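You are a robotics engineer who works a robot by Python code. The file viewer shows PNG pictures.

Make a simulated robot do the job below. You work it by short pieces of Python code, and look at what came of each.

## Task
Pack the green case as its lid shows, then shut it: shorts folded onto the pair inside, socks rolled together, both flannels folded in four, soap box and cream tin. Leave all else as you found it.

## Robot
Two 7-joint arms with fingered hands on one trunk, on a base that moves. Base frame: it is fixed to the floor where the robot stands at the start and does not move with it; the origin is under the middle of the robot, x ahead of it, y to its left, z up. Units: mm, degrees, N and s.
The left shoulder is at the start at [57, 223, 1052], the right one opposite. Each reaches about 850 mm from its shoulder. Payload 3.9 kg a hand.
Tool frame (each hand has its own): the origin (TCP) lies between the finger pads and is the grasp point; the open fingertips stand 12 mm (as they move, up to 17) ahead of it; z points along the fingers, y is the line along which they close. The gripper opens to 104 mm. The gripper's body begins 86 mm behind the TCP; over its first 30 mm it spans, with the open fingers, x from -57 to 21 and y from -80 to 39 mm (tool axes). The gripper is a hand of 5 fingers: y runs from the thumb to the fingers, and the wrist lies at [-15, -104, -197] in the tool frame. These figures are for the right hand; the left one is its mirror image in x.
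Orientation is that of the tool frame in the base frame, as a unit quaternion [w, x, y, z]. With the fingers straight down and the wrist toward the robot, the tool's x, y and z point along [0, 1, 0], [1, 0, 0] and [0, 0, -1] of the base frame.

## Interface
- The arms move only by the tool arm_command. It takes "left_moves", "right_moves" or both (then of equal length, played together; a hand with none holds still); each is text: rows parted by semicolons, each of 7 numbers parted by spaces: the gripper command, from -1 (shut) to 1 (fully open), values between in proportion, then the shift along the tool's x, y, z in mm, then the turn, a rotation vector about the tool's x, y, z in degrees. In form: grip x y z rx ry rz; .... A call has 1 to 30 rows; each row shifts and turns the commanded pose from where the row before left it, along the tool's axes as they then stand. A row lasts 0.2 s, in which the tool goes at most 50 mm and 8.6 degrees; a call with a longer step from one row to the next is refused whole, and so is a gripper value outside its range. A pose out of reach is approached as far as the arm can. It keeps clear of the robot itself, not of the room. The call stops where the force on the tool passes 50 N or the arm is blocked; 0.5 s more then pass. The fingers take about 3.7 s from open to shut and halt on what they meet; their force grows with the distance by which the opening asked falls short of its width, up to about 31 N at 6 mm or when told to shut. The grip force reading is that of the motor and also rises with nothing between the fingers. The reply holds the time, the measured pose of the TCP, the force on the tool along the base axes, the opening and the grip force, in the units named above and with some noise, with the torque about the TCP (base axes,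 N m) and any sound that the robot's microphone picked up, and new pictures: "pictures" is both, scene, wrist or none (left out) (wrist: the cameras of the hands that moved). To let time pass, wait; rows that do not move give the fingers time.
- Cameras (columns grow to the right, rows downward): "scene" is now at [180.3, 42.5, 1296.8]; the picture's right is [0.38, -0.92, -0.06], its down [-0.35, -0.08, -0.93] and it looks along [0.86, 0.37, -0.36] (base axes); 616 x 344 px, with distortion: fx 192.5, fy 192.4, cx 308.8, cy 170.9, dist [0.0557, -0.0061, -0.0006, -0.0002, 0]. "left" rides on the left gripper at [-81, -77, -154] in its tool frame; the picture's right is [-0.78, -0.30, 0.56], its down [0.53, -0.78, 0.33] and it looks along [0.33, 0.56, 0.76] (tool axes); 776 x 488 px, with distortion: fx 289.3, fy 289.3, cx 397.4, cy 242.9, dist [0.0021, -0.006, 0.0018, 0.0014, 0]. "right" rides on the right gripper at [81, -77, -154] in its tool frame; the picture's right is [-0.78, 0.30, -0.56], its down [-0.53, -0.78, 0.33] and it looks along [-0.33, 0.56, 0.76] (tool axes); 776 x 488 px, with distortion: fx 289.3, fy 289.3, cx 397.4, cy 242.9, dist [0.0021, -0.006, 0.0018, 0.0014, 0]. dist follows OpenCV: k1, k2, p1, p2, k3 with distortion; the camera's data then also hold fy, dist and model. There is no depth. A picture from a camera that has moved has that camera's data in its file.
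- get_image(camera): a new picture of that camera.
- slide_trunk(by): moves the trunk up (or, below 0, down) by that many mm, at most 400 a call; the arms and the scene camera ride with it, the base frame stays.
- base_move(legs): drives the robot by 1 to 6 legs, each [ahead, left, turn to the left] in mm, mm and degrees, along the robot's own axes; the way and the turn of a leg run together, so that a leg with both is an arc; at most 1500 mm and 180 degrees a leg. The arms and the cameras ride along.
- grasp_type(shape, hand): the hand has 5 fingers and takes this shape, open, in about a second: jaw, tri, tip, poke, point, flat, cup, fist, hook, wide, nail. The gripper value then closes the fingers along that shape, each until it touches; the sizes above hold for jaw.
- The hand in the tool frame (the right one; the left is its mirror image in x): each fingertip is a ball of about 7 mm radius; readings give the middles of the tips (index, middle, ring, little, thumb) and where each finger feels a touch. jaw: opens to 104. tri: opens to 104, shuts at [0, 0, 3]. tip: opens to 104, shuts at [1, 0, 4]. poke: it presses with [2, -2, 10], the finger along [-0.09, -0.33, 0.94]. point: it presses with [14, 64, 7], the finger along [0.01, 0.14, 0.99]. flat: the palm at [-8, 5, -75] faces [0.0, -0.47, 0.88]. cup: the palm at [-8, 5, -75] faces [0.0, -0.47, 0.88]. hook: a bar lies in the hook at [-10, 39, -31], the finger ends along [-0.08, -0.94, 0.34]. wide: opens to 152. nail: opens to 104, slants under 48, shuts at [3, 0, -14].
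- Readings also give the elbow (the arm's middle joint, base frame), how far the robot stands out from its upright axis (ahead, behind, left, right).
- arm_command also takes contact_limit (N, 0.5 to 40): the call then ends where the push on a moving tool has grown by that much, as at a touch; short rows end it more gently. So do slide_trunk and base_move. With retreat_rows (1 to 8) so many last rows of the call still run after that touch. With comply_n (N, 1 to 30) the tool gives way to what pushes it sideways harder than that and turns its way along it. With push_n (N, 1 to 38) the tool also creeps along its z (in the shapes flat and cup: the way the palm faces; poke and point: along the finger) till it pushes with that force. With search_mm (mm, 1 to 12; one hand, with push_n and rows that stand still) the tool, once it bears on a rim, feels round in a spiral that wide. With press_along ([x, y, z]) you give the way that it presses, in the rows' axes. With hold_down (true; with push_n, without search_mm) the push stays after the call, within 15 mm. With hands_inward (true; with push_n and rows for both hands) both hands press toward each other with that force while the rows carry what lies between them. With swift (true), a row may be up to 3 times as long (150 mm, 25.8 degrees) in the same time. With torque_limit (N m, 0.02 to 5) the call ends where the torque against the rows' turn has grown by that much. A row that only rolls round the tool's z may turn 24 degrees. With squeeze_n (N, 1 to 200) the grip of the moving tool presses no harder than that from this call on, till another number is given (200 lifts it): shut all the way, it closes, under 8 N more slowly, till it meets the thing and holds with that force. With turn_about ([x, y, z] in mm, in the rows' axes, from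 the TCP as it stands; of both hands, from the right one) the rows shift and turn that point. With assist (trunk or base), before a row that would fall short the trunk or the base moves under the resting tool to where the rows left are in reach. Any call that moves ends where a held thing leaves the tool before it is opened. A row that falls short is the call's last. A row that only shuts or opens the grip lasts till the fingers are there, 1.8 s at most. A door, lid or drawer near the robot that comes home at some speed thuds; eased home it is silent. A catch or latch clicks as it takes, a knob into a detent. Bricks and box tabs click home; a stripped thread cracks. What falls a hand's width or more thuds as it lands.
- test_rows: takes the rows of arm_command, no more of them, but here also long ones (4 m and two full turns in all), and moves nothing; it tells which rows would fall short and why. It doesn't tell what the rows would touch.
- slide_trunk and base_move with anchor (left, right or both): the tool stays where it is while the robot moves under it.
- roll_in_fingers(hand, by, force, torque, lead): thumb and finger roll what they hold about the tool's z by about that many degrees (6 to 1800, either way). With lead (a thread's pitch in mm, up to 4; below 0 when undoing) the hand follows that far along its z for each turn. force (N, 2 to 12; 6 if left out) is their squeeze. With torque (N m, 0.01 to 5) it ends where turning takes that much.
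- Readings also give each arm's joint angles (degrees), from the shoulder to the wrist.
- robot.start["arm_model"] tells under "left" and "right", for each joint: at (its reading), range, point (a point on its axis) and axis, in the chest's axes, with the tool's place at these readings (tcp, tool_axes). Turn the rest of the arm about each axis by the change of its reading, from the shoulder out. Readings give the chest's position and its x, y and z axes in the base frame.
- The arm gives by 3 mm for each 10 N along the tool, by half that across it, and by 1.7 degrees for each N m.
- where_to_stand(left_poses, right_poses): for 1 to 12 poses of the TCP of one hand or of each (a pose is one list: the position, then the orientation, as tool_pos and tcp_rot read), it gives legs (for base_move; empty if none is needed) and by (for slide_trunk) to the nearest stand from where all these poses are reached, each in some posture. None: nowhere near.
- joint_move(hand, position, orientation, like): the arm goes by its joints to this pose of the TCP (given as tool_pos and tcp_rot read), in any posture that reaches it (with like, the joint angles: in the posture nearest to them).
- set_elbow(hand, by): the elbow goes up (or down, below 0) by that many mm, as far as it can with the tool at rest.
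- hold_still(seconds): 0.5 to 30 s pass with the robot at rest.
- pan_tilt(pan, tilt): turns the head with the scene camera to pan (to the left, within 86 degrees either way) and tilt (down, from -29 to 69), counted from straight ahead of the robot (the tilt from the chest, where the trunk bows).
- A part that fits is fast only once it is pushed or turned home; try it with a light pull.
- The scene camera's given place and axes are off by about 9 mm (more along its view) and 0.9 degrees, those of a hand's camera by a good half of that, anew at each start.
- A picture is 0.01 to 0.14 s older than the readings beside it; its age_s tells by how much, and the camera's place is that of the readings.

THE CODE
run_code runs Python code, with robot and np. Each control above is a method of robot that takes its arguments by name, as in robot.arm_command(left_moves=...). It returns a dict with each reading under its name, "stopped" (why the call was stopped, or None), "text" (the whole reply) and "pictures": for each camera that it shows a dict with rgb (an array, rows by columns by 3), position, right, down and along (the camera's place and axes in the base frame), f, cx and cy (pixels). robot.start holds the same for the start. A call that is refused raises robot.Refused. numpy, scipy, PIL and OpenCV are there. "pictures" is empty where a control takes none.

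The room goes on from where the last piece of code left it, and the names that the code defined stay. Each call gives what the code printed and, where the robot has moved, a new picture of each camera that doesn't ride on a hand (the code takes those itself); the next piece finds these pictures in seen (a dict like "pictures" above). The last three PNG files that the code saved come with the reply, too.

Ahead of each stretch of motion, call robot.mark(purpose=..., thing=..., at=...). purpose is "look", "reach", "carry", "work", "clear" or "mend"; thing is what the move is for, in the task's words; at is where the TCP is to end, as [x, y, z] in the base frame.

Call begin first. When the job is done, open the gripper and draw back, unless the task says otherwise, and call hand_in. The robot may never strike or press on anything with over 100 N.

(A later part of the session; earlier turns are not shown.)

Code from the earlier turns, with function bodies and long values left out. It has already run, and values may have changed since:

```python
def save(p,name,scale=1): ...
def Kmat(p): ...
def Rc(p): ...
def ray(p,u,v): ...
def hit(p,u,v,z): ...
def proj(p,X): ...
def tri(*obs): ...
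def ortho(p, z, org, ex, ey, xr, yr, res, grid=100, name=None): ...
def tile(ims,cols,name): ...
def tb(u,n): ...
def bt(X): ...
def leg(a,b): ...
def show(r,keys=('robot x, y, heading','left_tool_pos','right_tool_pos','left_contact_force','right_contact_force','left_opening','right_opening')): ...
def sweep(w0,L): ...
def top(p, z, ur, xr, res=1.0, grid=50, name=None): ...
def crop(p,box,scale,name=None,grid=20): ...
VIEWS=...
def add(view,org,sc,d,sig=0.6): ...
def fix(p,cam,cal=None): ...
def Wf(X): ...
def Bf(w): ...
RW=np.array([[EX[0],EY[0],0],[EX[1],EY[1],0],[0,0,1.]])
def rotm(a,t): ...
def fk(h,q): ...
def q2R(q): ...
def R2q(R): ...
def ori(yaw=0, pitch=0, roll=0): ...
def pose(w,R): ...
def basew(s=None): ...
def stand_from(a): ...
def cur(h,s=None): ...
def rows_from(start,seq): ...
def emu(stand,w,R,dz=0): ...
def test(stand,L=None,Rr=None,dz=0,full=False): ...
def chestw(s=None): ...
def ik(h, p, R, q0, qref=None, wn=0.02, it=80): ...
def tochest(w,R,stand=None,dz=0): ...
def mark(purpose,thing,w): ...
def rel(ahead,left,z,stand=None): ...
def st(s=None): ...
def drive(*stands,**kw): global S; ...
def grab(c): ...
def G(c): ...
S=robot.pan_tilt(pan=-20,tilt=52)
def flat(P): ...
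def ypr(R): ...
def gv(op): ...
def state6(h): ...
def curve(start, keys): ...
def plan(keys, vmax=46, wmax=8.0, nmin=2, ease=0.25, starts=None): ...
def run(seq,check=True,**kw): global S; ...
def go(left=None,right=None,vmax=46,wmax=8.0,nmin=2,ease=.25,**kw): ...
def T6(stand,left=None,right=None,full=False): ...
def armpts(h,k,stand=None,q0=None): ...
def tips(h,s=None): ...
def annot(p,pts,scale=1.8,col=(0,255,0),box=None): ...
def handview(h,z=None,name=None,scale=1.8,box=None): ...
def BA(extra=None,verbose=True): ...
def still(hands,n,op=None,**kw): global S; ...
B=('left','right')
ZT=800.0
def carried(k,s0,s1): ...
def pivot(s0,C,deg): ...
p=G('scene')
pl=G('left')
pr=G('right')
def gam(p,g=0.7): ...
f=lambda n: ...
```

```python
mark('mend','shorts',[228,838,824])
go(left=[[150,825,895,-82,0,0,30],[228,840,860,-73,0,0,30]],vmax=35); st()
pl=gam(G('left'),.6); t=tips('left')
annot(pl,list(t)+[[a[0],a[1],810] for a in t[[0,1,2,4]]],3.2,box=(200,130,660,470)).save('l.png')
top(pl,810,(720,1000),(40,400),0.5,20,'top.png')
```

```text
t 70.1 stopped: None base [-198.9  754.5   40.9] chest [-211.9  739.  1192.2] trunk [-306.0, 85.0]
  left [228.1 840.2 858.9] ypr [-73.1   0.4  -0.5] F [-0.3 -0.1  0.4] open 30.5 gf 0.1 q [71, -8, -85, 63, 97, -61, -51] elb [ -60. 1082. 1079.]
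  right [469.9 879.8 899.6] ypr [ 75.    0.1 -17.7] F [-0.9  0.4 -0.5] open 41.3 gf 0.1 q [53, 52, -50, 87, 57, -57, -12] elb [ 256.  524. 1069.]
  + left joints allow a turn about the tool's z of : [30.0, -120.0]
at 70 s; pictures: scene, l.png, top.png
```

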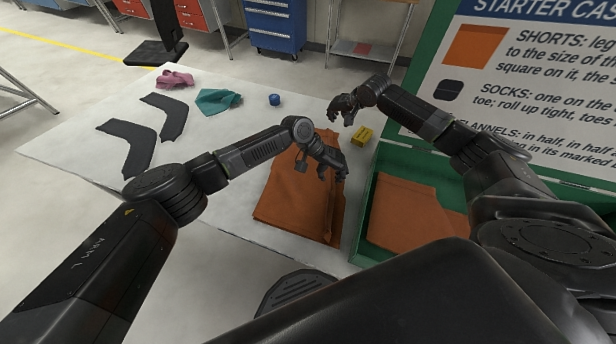

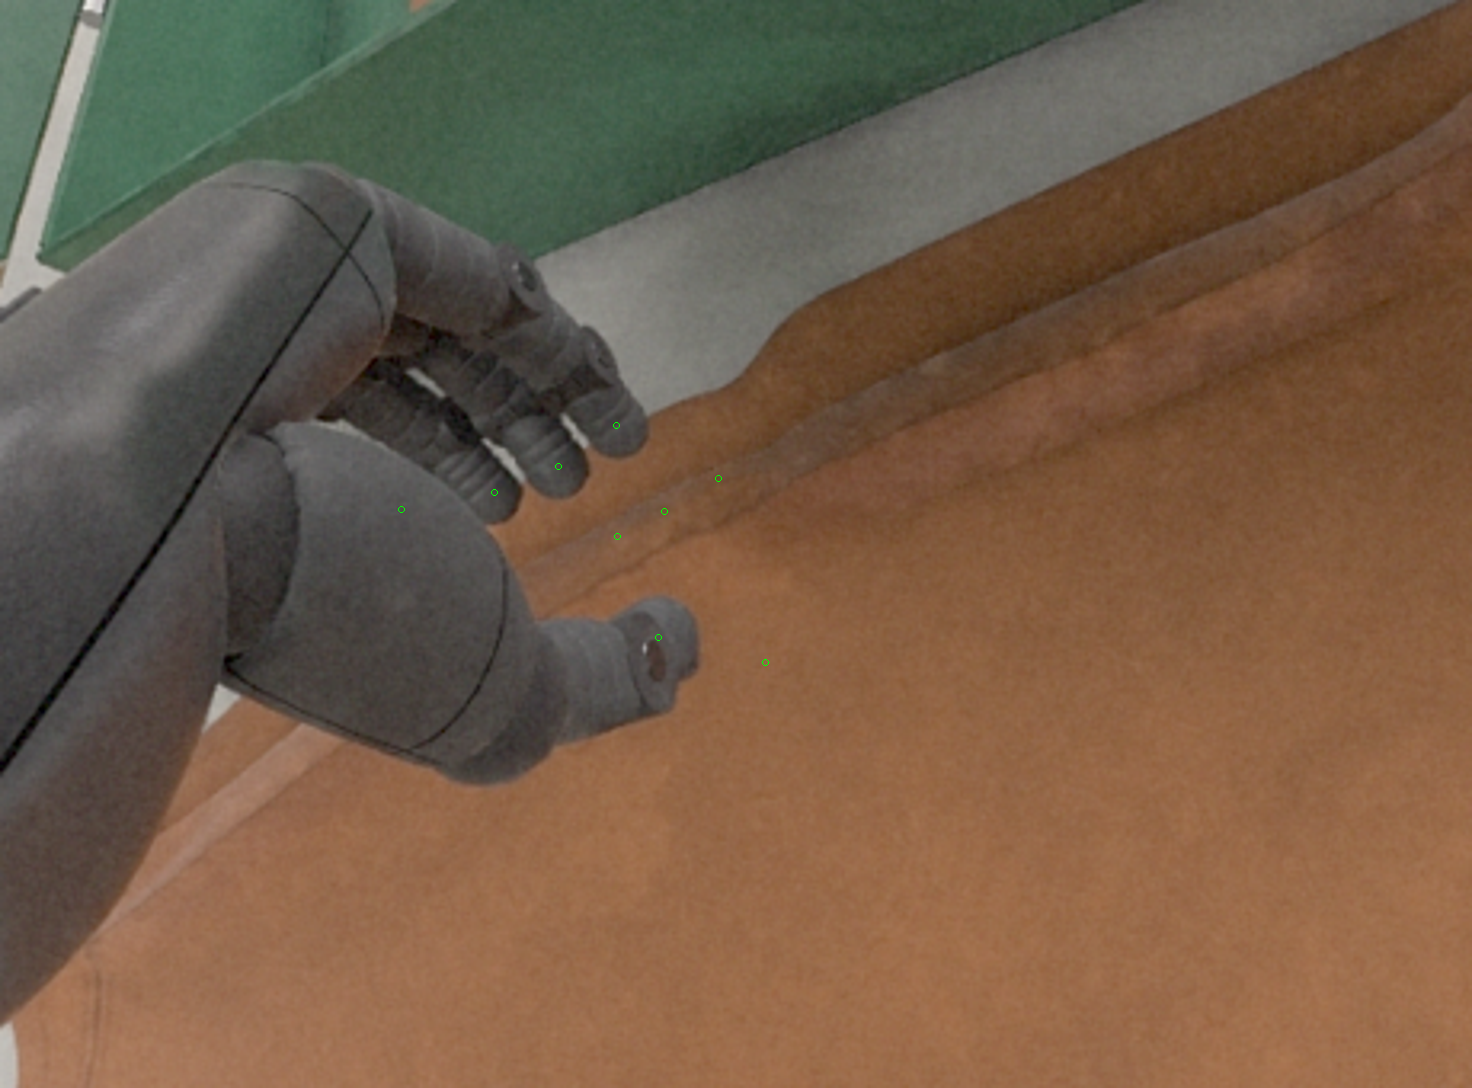

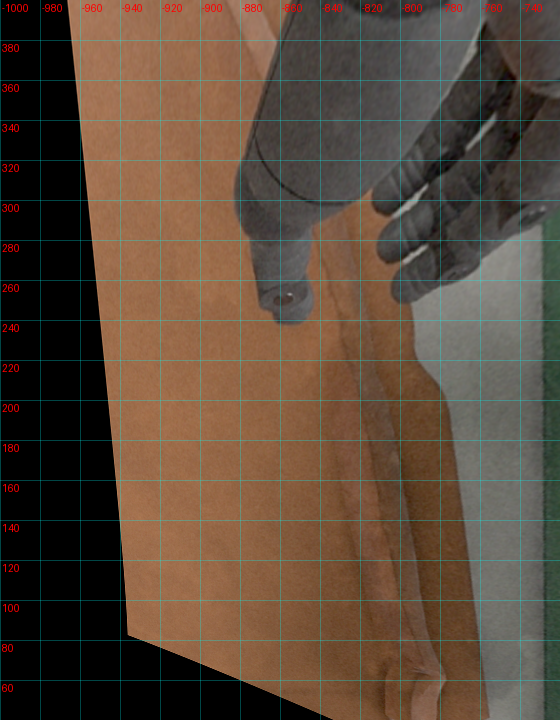

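```python
mark('mend','shorts',[232,822,820])
go(left=[[220,868,835,-73,0,0],[219,871,820,-73,0,0]],vmax=14); st()
if abs(S['left_contact_force'][2])<8:
    go(left=[[232,826,819,-73,0,0],[234,820,850,-73,0,0]],vmax=9); st()
pl=gam(G('left'),.6); t=tips('left')
annot(pl,list(t),3.2,box=(200,130,660,470)).save('l.png')
tile([top(pl,810,(720,1120),(0,540),0.7,50),top(gam(G('scene')),810,(720,1120),(0,540),0.7,50),top(gam(G('right')),810,(720,1120),(0,540),0.7,50)],3,'top.png')
```

```text
t 71.6 stopped: None base [-198.9  754.5   40.9] chest [-212.1  739.1 1192.2] trunk [-306.0, 85.0]
  left [219.3 871.2 820.2] ypr [-73.1  -0.2   0.4] F [-0.3  0.4  0.4] open 30.5 gf 0.0 q [67, -4, -86, 63, 95, -60, -56] elb [ -76. 1094. 1058.]
  right [469.9 879.8 899.3] ypr [ 75.    0.1 -17.7] F [-0.9  0.2 -0.5] open 41.3 gf 0.0 q [53, 52, -50, 87, 57, -57, -13] elb [ 256.  524. 1069.]
  + left joints allow a turn about the tool's z of : [30.0, -130.0]
t 74.3 stopped: None base [-198.9  754.5   40.9] chest [-211.8  739.  1191.2] trunk [-306.0, 85.0]
  left [234.3 820.7 849.9] ypr [-73.1  -0.2  -0.2] F [-0.3 -0.2  0.1] open 30.2 gf 0.1 q [70, -12, -86, 60, 95, -60, -50] elb [ -52. 1064. 1075.]
  right [470.  879.9 899.4] ypr [ 75.    0.1 -17.7] F [-0.8  0.2 -0.3] open 41.3 gf 0.0 q [53, 52, -50, 87, 57, -57, -12] elb [ 256.  524. 1068.]
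  + left joints allow a turn about the tool's z of : [20.0, -110.0]
at 74 s; pictures: scene, l.png, top.png
```

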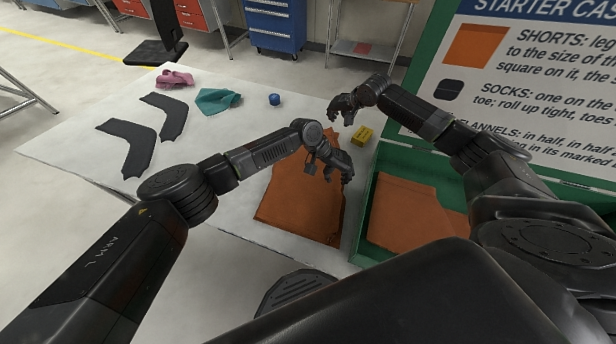

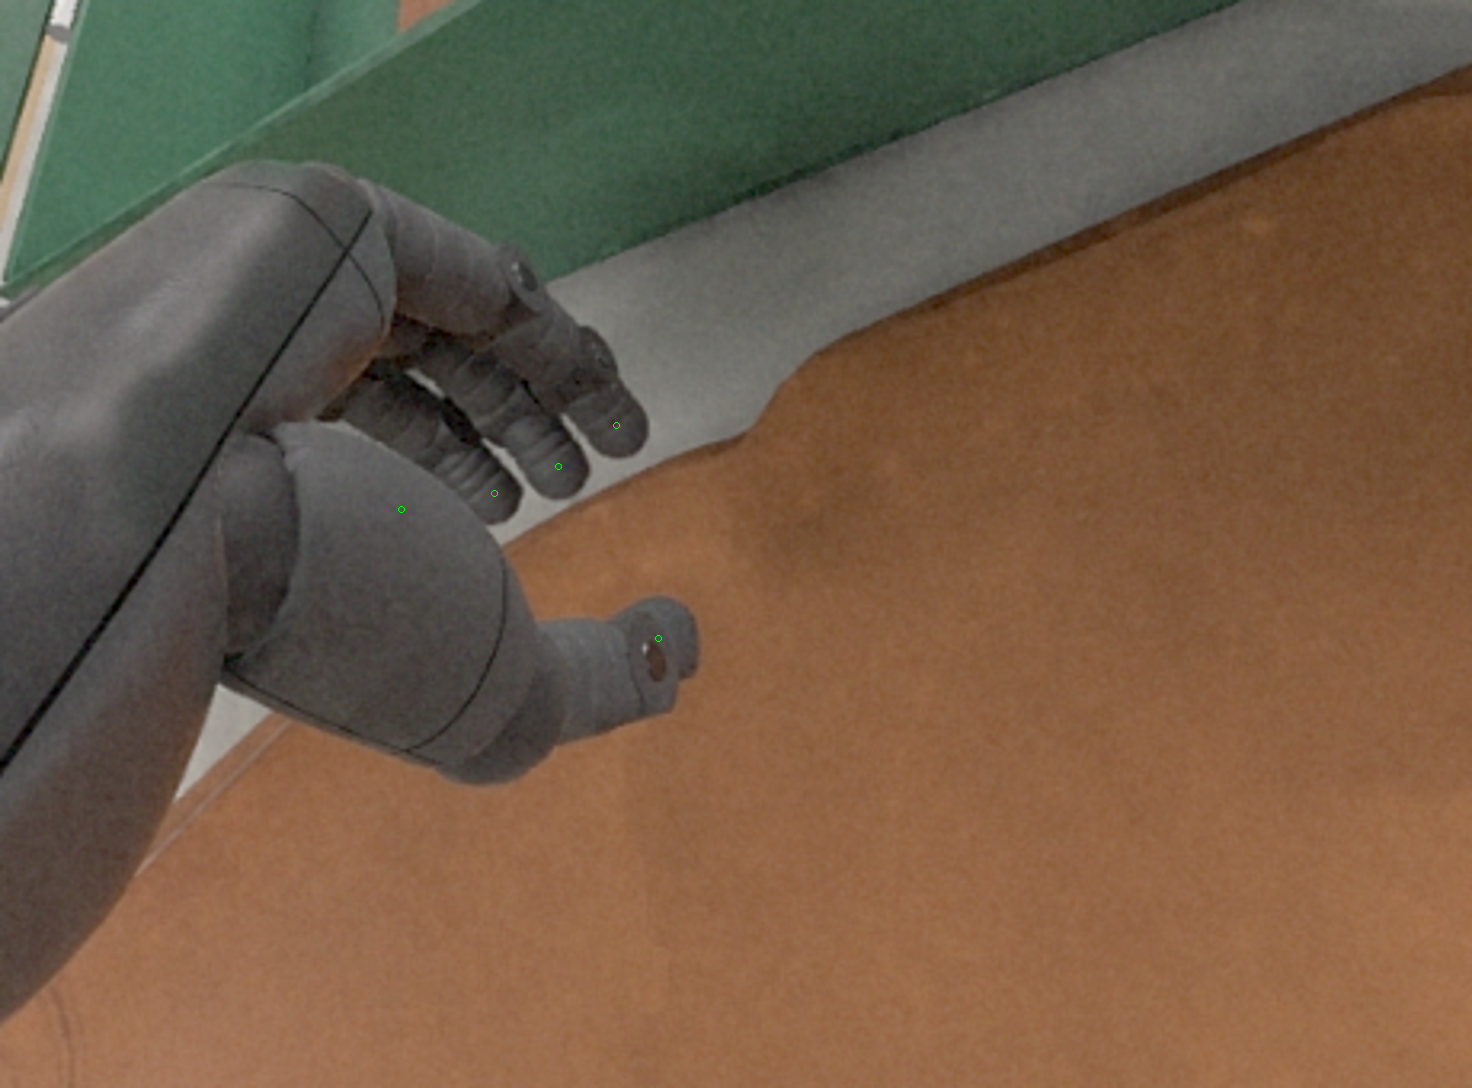

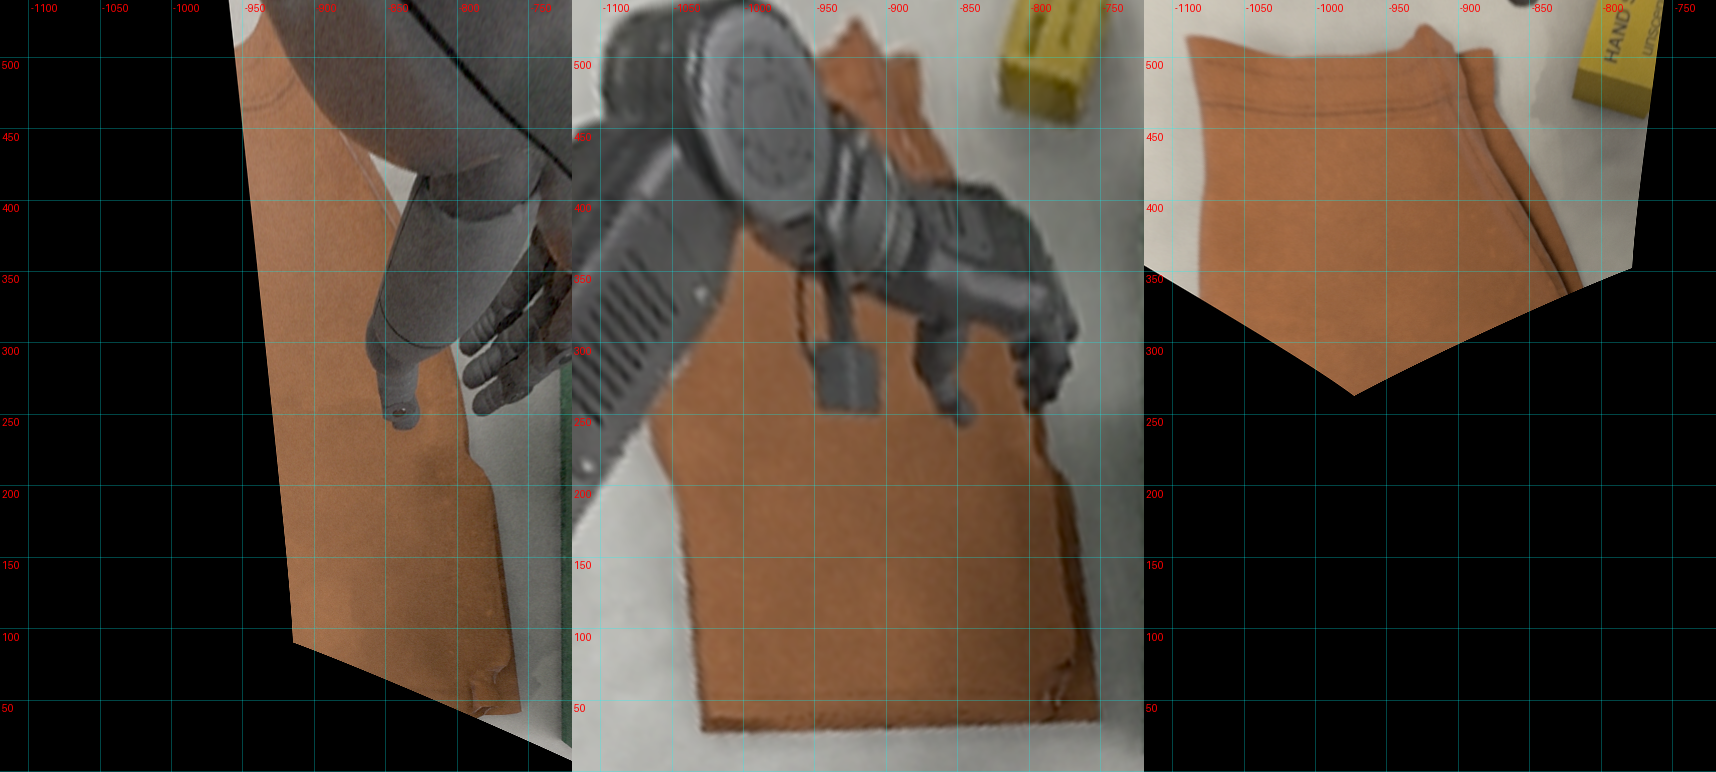

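```python
mark('mend','shorts',[478,880,823])
go(left=[[200,930,900,-55,0,0,50],[170,1020,930,-35,0,0,50]],right=[[476,945,875,75,0,-12,8],[478,962,824,75,0,-10,8]],vmax=35); st()
go(right=[[478,885,822,75,0,-10],[470,872,870,72,0,-10]],vmax=14); st()
tile([top(gam(G(c)),810,(720,1140),(0,560),0.7,50) for c in ('left','scene','right')],3,'top.png')
```

```text
t 76.5 stopped: None base [-198.9  754.5   40.9] chest [-212.8  740.7 1192.4] trunk [-306.0, 85.0]
  left [ 168.5 1020.1  929.8] ypr [-34.7   0.5   0. ] F [ 0.  -0.1  0.4] open 49.4 gf 0.1 q [78, 25, -84, 96, 82, -54, -7] elb [-186. 1221. 1123.]
  right [478.1 962.  824. ] ypr [ 75.   -0.  -10.1] F [-0.4  0.  -0.3] open 7.8 gf 0.0 q [56, 34, -51, 60, 61, -51, -23] elb [ 250.  622. 1039.]
  + left joints allow a turn about the tool's z of : [150.0, -180.0]
  + right joints allow a turn about the tool's z of : [120.0, -40.0]
t 79.3 stopped: None base [-198.9  754.5   40.9] chest [-212.8  740.  1192.1] trunk [-306.0, 85.0]
  left [ 168.7 1019.6  929.7] ypr [-34.9   0.4   0.1] F [ 0.1 -0.3  0.3] open 49.4 gf 0.0 q [78, 25, -84, 96, 82, -54, -7] elb [-186. 1221. 1123.]
  right [470.5 872.  870.1] ypr [71.9  0.1 -9.8] F [-0.1 -0.   0. ] open 7.8 gf 0.0 q [51, 51, -48, 81, 64, -55, -14] elb [ 253.  524. 1061.]
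  + right joints allow a turn about the tool's z of : [170.0, -70.0]
at 79 s; pictures: scene, top.png
```

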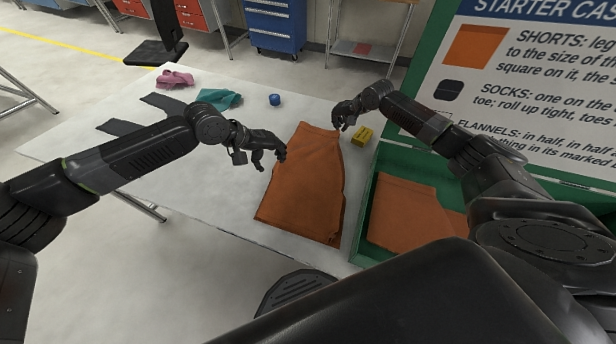

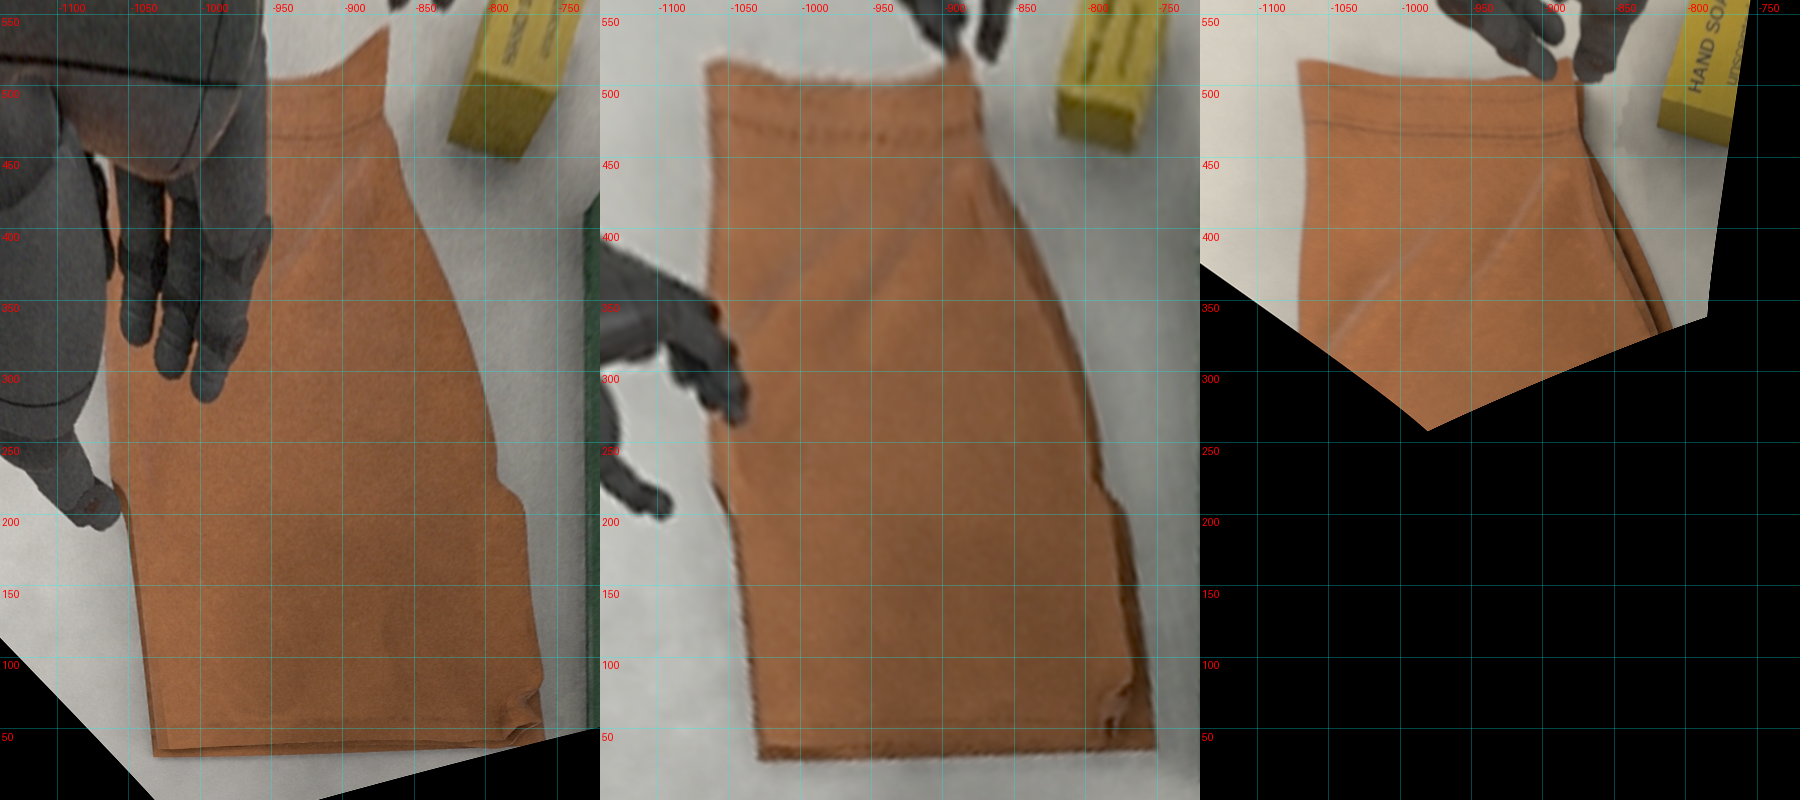

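```python
for sx in (-230,-270):
  for yw in (8,14):
    s1=[sx,922,0]; s2=[sx,543,0]
    print(sx,yw,T6(s1,[[232,1025,1000,-yw,0,0],[232,1025,818,-yw,0,0],[300,1025,1200,-yw,0,0]],[[232,820,1000,yw,0,0],[232,820,818,yw,0,0],[300,820,1200,yw,0,0]],True))
    print('    ',T6(s2,[[300,646,1200,-yw,0,0],[385,646,1100,-yw,0,0],[110,646,845,-yw,0,0]],[[300,441,1200,yw,0,0],[385,441,1100,yw,0,0],[110,441,845,yw,0,0]],True))
```

```text
-230 8 every row is in reach
     every row is in reach
-230 14 every row is in reach
     every row is in reach
-270 8 every row is in reach
     every row is in reach
-270 14 every row is in reach
     every row is in reach
at 79 s; pictures: scene
```

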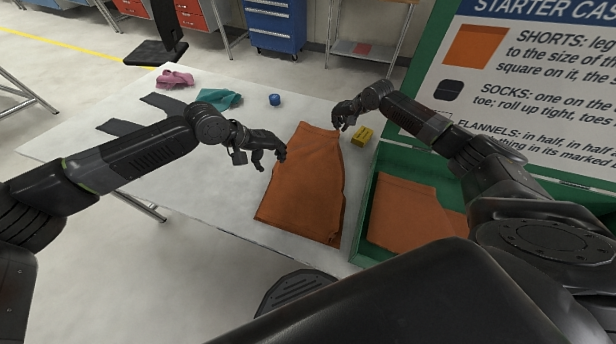

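```python
s1=np.array([-248,922,0.]); s0=basew()
Lk=carried([232,1040,950,-14,0,0],s1,s0); Rk=carried([232,805,950,14,0,0],s1,s0); print(np.round(Lk),np.round(Rk))
mark('reach','shorts',[232,1025,820])
ok=go(left=[[130,1110,945,5,0,0,56],Lk+[56]],right=[[380,915,935,64,0,-5,56],Rk+[56]])
if ok:
    drive(s1); S=robot.pan_tilt(pan=0,tilt=50); st()
    p=G('scene'); save(p,'s.png',2.5)
    tile([top(gam(G(c)),809,(720,1140),(0,560),0.7,50) for c in ('left','scene','right')],3,'top.png')
```

```text
[  86. 1158.  950.   27.    0.    0.] [240. 981. 950.  55.   0.   0.]
t 86.4 stopped: None base [-249.6  923.6   -0.4] chest [-267.8  922.  1192.3] trunk [-307.0, 85.0]
  left [ 233.  1036.1  950.3] ypr [-14.4  -0.5  -0.1] F [-0.4  0.3  0.4] open 54.5 gf 0.0 q [79, 44, -83, 115, 50, -73, 61] elb [  19. 1355. 1140.]
  right [231.3 802.2 949.1] ypr [13.7 -0.2 -0.3] F [-0.2 -0.1  0. ] open 55.1 gf 0.0 q [55, 36, -53, 115, 40, -88, 46] elb [  -5.  518. 1038.]
at 86 s; pictures: scene, s.png, top.png
```

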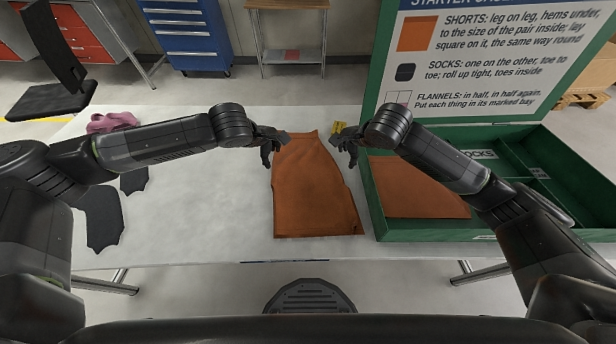

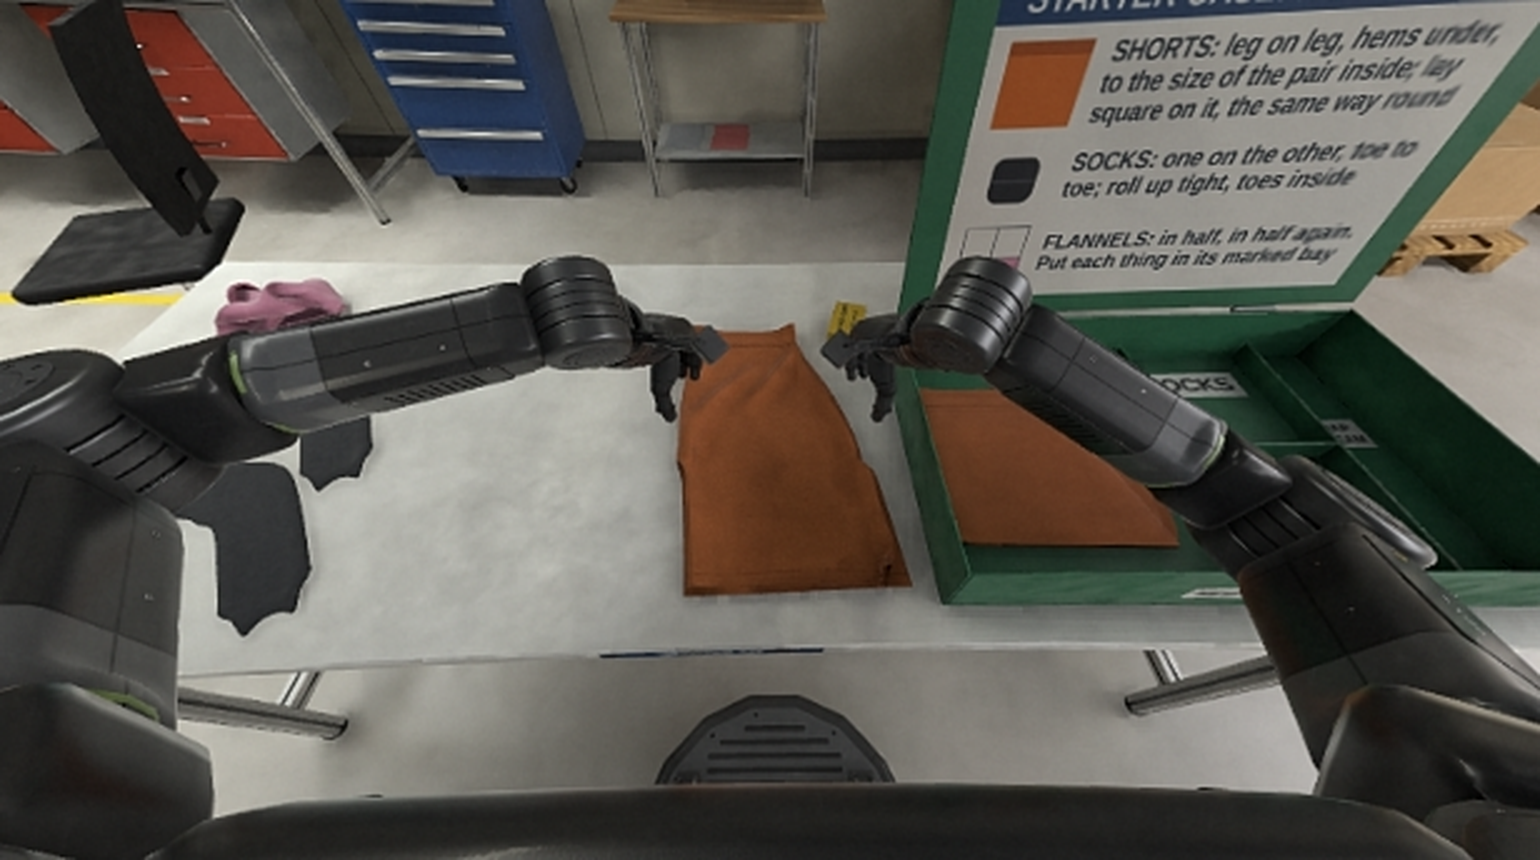

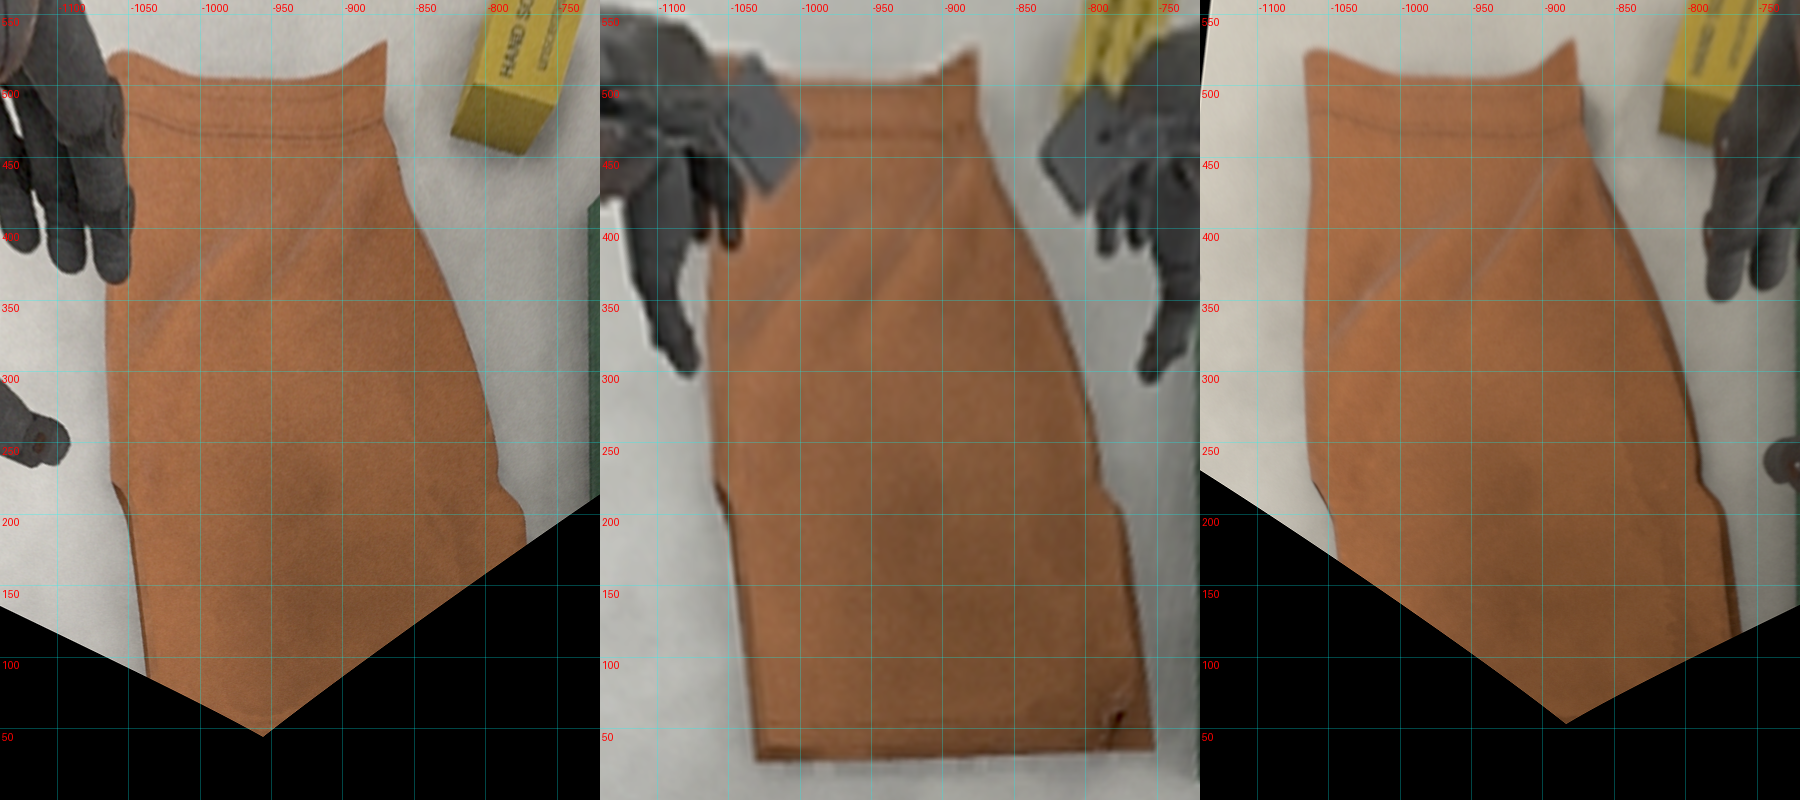

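```python
mark('reach','shorts',[232,1026,818])
go(left=[[232,1027,850,-12,0,0],[232,1026,820,-12,0,0]],right=[[232,820,850,12,0,0],[232,820,820,12,0,0]],vmax=30); st()
still(B,7,push_n=8); st()
still(B,2,op=0,push_n=8); st()
pl=G('left');pr=G('right')
mark('carry','shorts',[118,646,845])
go(left=[[232,1025,885,-12,0,0]],right=[[232,821,885,12,0,0]],vmax=20); st()
pl2=G('left');pr2=G('right')
tile([crop(gam(p),(200,120,620,440),1.8,grid=0) for p in (pl,pr,pl2,pr2)],2,'c.png')
```

```text
t 88.1 stopped: None base [-249.6  923.6   -0.4] chest [-268.2  921.9 1191.8] trunk [-307.0, 85.0]
  left [ 231.8 1025.4  820.4] ypr [-12.2   0.3   0.1] F [-0.2 -0.2  0.6] open 54.8 gf 0.1 q [65, 40, -89, 107, 31, -64, 69] elb [  13. 1336. 1074.]
  right [231.8 819.3 820.2] ypr [12.2  0.2 -0.3] F [-0.1 -0.   0.6] open 55.1 gf 0.1 q [43, 33, -60, 106, 24, -74, 49] elb [-38. 534. 983.]
  + left joints allow a turn about the tool's z of : [200.0, -130.0]
  + right joints allow a turn about the tool's z of : [60.0, -200.0]
t 90.2 stopped: None base [-249.6  923.6   -0.4] chest [-269.9  921.9 1191.8] trunk [-307.0, 85.0]
  left [ 231.7 1025.2  815.1] ypr [-12.2   0.5  -0.1] F [-1.2  0.2  7.7] open 55.9 gf 0.1 q [64, 39, -89, 106, 30, -63, 69] elb [  12. 1334. 1070.]
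  right [232.2 819.8 816. ] ypr [12.2  0.4 -0.3] F [-0.4 -0.6  9.3] open 57.0 gf 0.0 q [42, 32, -60, 106, 23, -73, 48] elb [-38. 535. 981.]
  + left_mean force : [0.63, 0.35, 5.39]
  + right_mean force : [-0.14, 0.56, 5.93]
  + left joints allow a turn about the tool's z of : [40.0, -130.0]
  + right joints allow a turn about the tool's z of : [70.0, -200.0]
t 93.7 stopped: None base [-249.6  923.6   -0.4] chest [-269.6  922.4 1191.8] trunk [-307.0, 85.0]
  left [ 231.5 1024.9  816.1] ypr [-12.2   0.3  -0. ] F [-0.2 -0.8  7.8] open 0.0 gf 31.5 q [65, 39, -89, 106, 30, -63, 69] elb [  12. 1334. 1070.]
  right [231.8 821.6 817.1] ypr [12.3  0.6 -0.2] F [-0.2  1.5  8.8] open 0.0 gf 31.0 q [42, 32, -60, 106, 23, -73, 48] elb [-38. 535. 981.]
  + left_mean force : [-0.38, 0.83, 7.95]
  + right_mean force : [1.43, -2.08, 7.62]
  + left joints allow a turn about the tool's z of : [40.0, -130.0]
  + right joints allow a turn about the tool's z of : [70.0, -200.0]
t 95.6 stopped: None base [-249.6  923.6   -0.4] chest [-267.7  922.1 1192. ] trunk [-307.0, 85.0]
  left [ 232.5 1025.   879.9] ypr [-12.2   0.1  -0.1] F [ 0.  -2.5 -0.8] open 0.0 gf 30.9 q [71, 41, -86, 112, 38, -69, 67] elb [  18. 1342. 1101.]
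  right [232.8 819.8 880.5] ypr [12.  -0.4  0.2] F [ 0.1  2.5 -0.6] open 0.0 gf 31.0 q [48, 33, -56, 111, 30, -82, 48] elb [ -20.  534. 1002.]
  + left joints allow a turn about the tool's z of : [210.0, -120.0]
  + right joints allow a turn about the tool's z of : [50.0, -210.0]
at 96 s; pictures: scene, c.png
```

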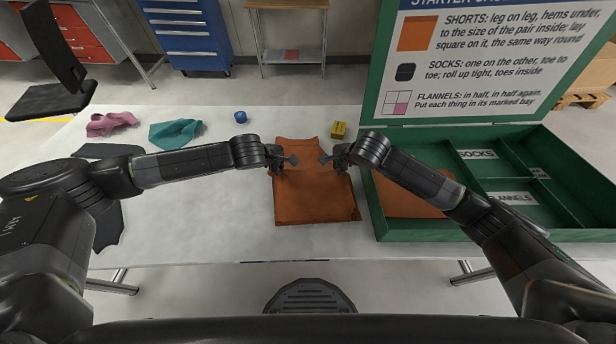

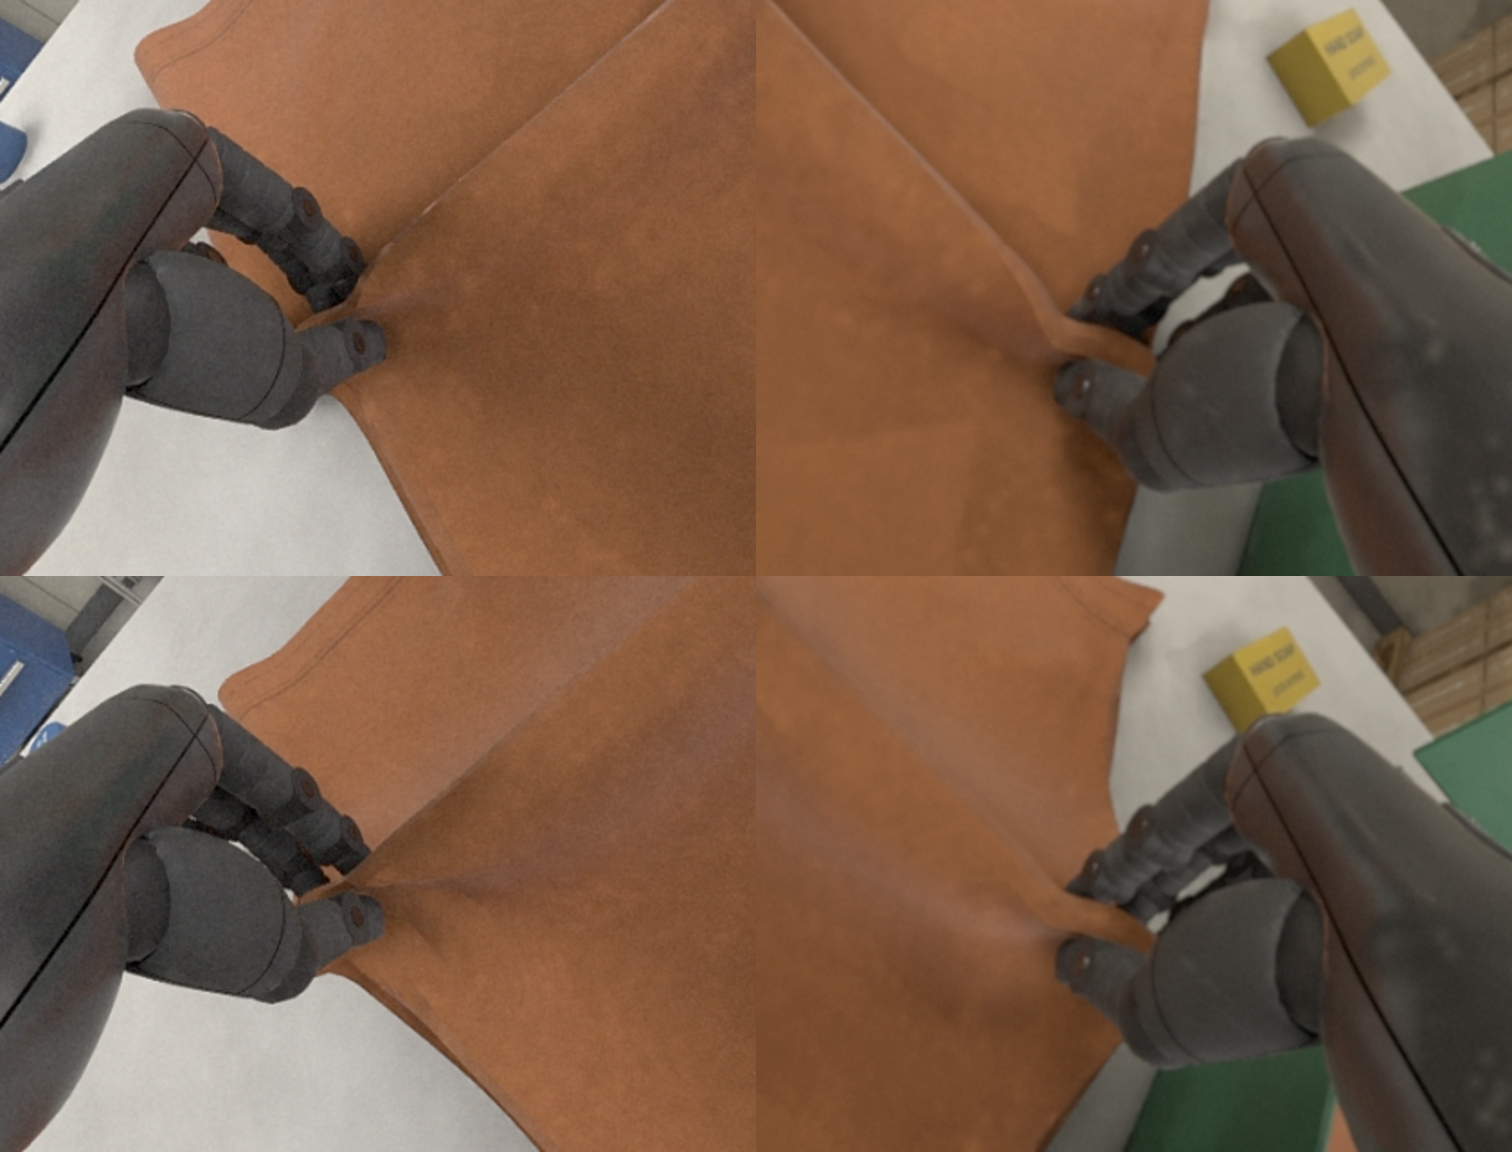

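```python
go(left=[[245,1023,1020,-12,0,0],[290,1023,1130,-12,0,0],[320,1023,1195,-12,0,0]],right=[[245,822,1020,12,0,0],[290,822,1130,12,0,0],[320,822,1195,12,0,0]],vmax=32); st()
p=G('scene');pl=G('left');pr=G('right'); save(gam(p),'s.png',2.5); tile([crop(gam(q),(0,0,776,488),1.1,grid=0) for q in (pl,pr)],2,'c.png')
```

```text
t 98.8 stopped: None base [-249.6  923.6   -0.4] chest [-266.4  922.  1192.1] trunk [-307.0, 85.0]
  left [ 322.4 1023.7 1195.1] ypr [-11.7  -0.3   0.4] F [-0.3 -0.5 -1.4] open 0.0 gf 31.5 q [103, 28, -70, 83, 72, -90, 41] elb [  64. 1280. 1258.]
  right [ 321.4  821.8 1194.4] ypr [12.  -0.2 -0.4] F [-0.   0.6 -1.2] open 0.0 gf 31.1 q [89, 18, -45, 82, 52, -104, 32] elb [  85.  608. 1190.]
  + left joints allow a turn about the tool's z of : [90.0, -100.0]
  + right joints allow a turn about the tool's z of : [100.0, -90.0]
at 99 s; pictures: scene, s.png, c.png
```

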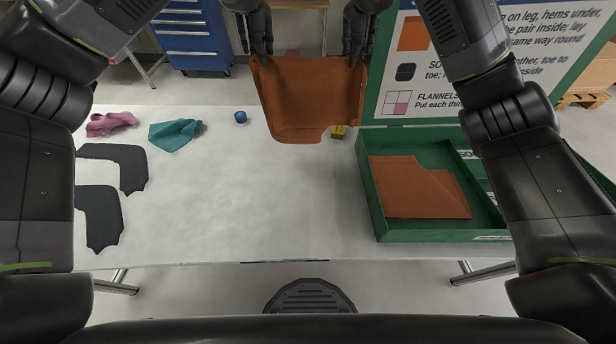

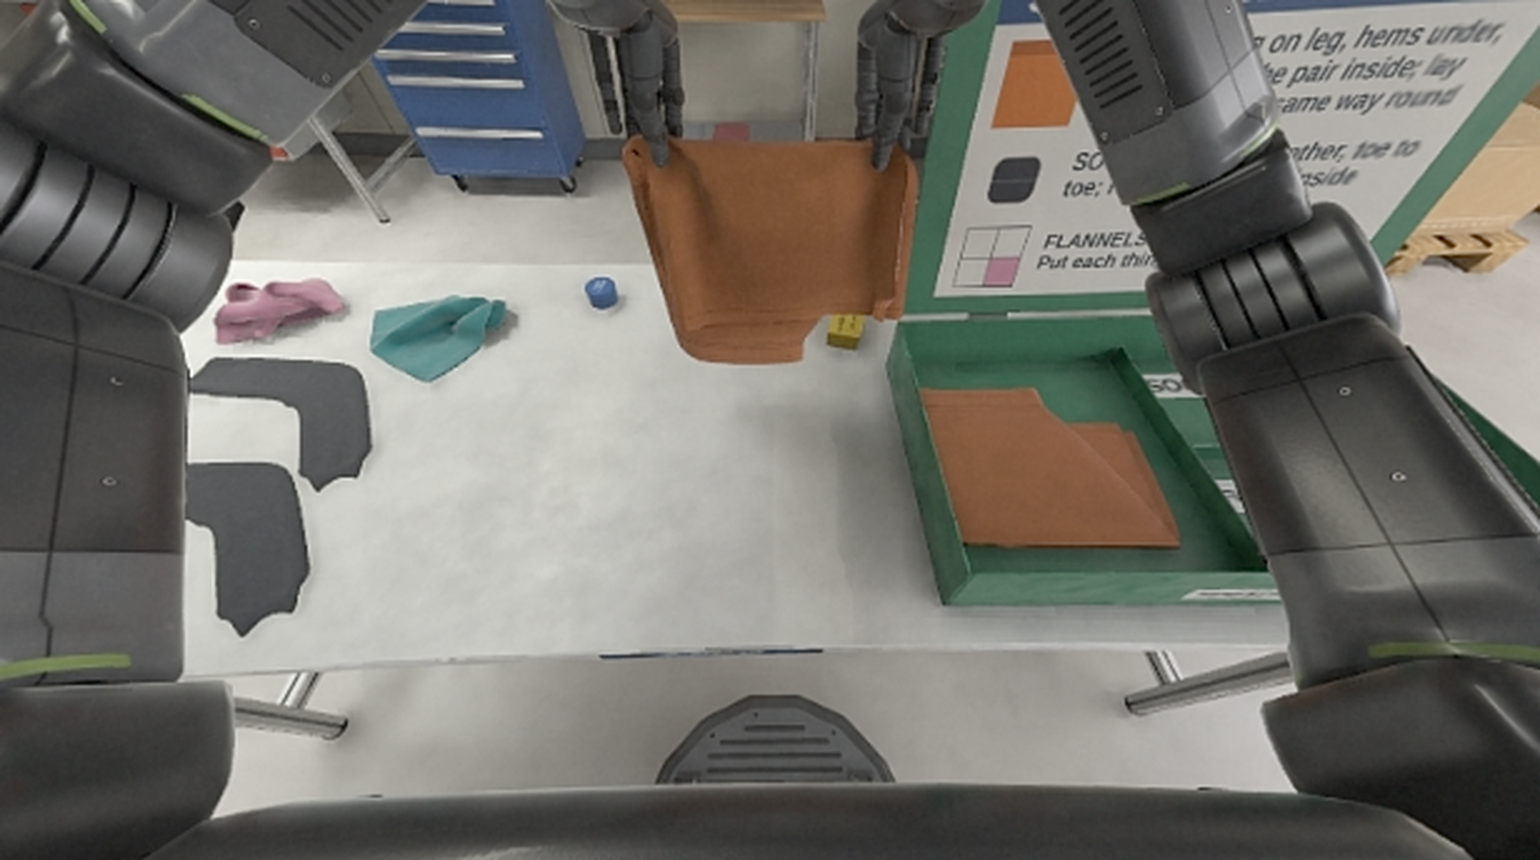

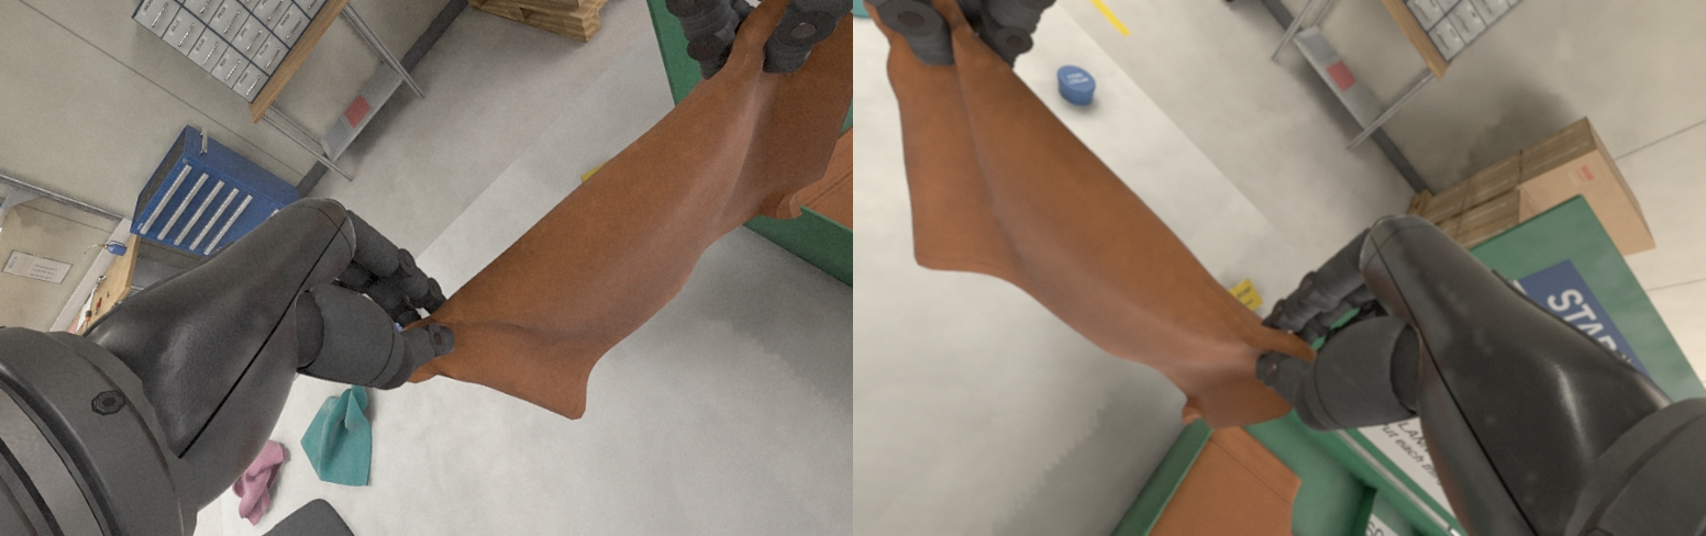

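```python
def hitx(p,u,v,x):
    o=Wf(p['position']); d=RW.T@ray(p,u,v); return o+d*(x-o[0])/d[0]
print('waist bottom',hitx(p,750/2.5,363/2.5,330),'hem',hitx(p,780/2.5,322/2.5,300),'left',hitx(p,623/2.5,150/2.5,322),hitx(p,690/2.5,357/2.5,330),'right',hitx(p,917/2.5,170/2.5,322),hitx(p,903/2.5,318/2.5,300))
if hitx(p,750/2.5,363/2.5,330)[2]>905:
    mark('carry','shorts',[118,646,845])
    drive([-250,546,0]); st()
    p=G('scene'); save(gam(p),'s.png',2.5)
```

```text
waist bottom [330.  950.3 900.5] hem [ 300.   909.2 1001.7] left [ 322.  1059.7 1189.8] [ 330.  1035.3  913.5] right [ 322.   776.9 1170.7] [ 300.   756.9 1005.6]
at 99 s; pictures: none, as the robot has not moved
```

```python
mark('carry','shorts',[118,646,845])
go(left=[[345,1023,1222,-12,0,0]],right=[[345,821,1222,12,0,0]],vmax=20)
drive([-250,547,0]); st()
p=G('scene'); save(gam(p),'s.png',2.5)
```

```text
t 103.1 stopped: None base [-246.4  544.1   -0.1] chest [-267.8  548.3 1192.1] trunk [-307.0, 85.0]
  left [ 342.5  652.5 1221. ] ypr [-11.7   0.2  -0.3] F [-0.5 -0.4 -0.9] open 0.0 gf 30.7 q [106, 24, -69, 74, 72, -89, 36] elb [  65.  886. 1272.]
  right [ 343.5  450.4 1221.9] ypr [12.4 -0.   0.1] F [-0.   0.4 -1. ] open 0.0 gf 31.0 q [93, 15, -44, 72, 52, -102, 28] elb [  88.  250. 1216.]
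at 103 s; pictures: scene, s.png
```

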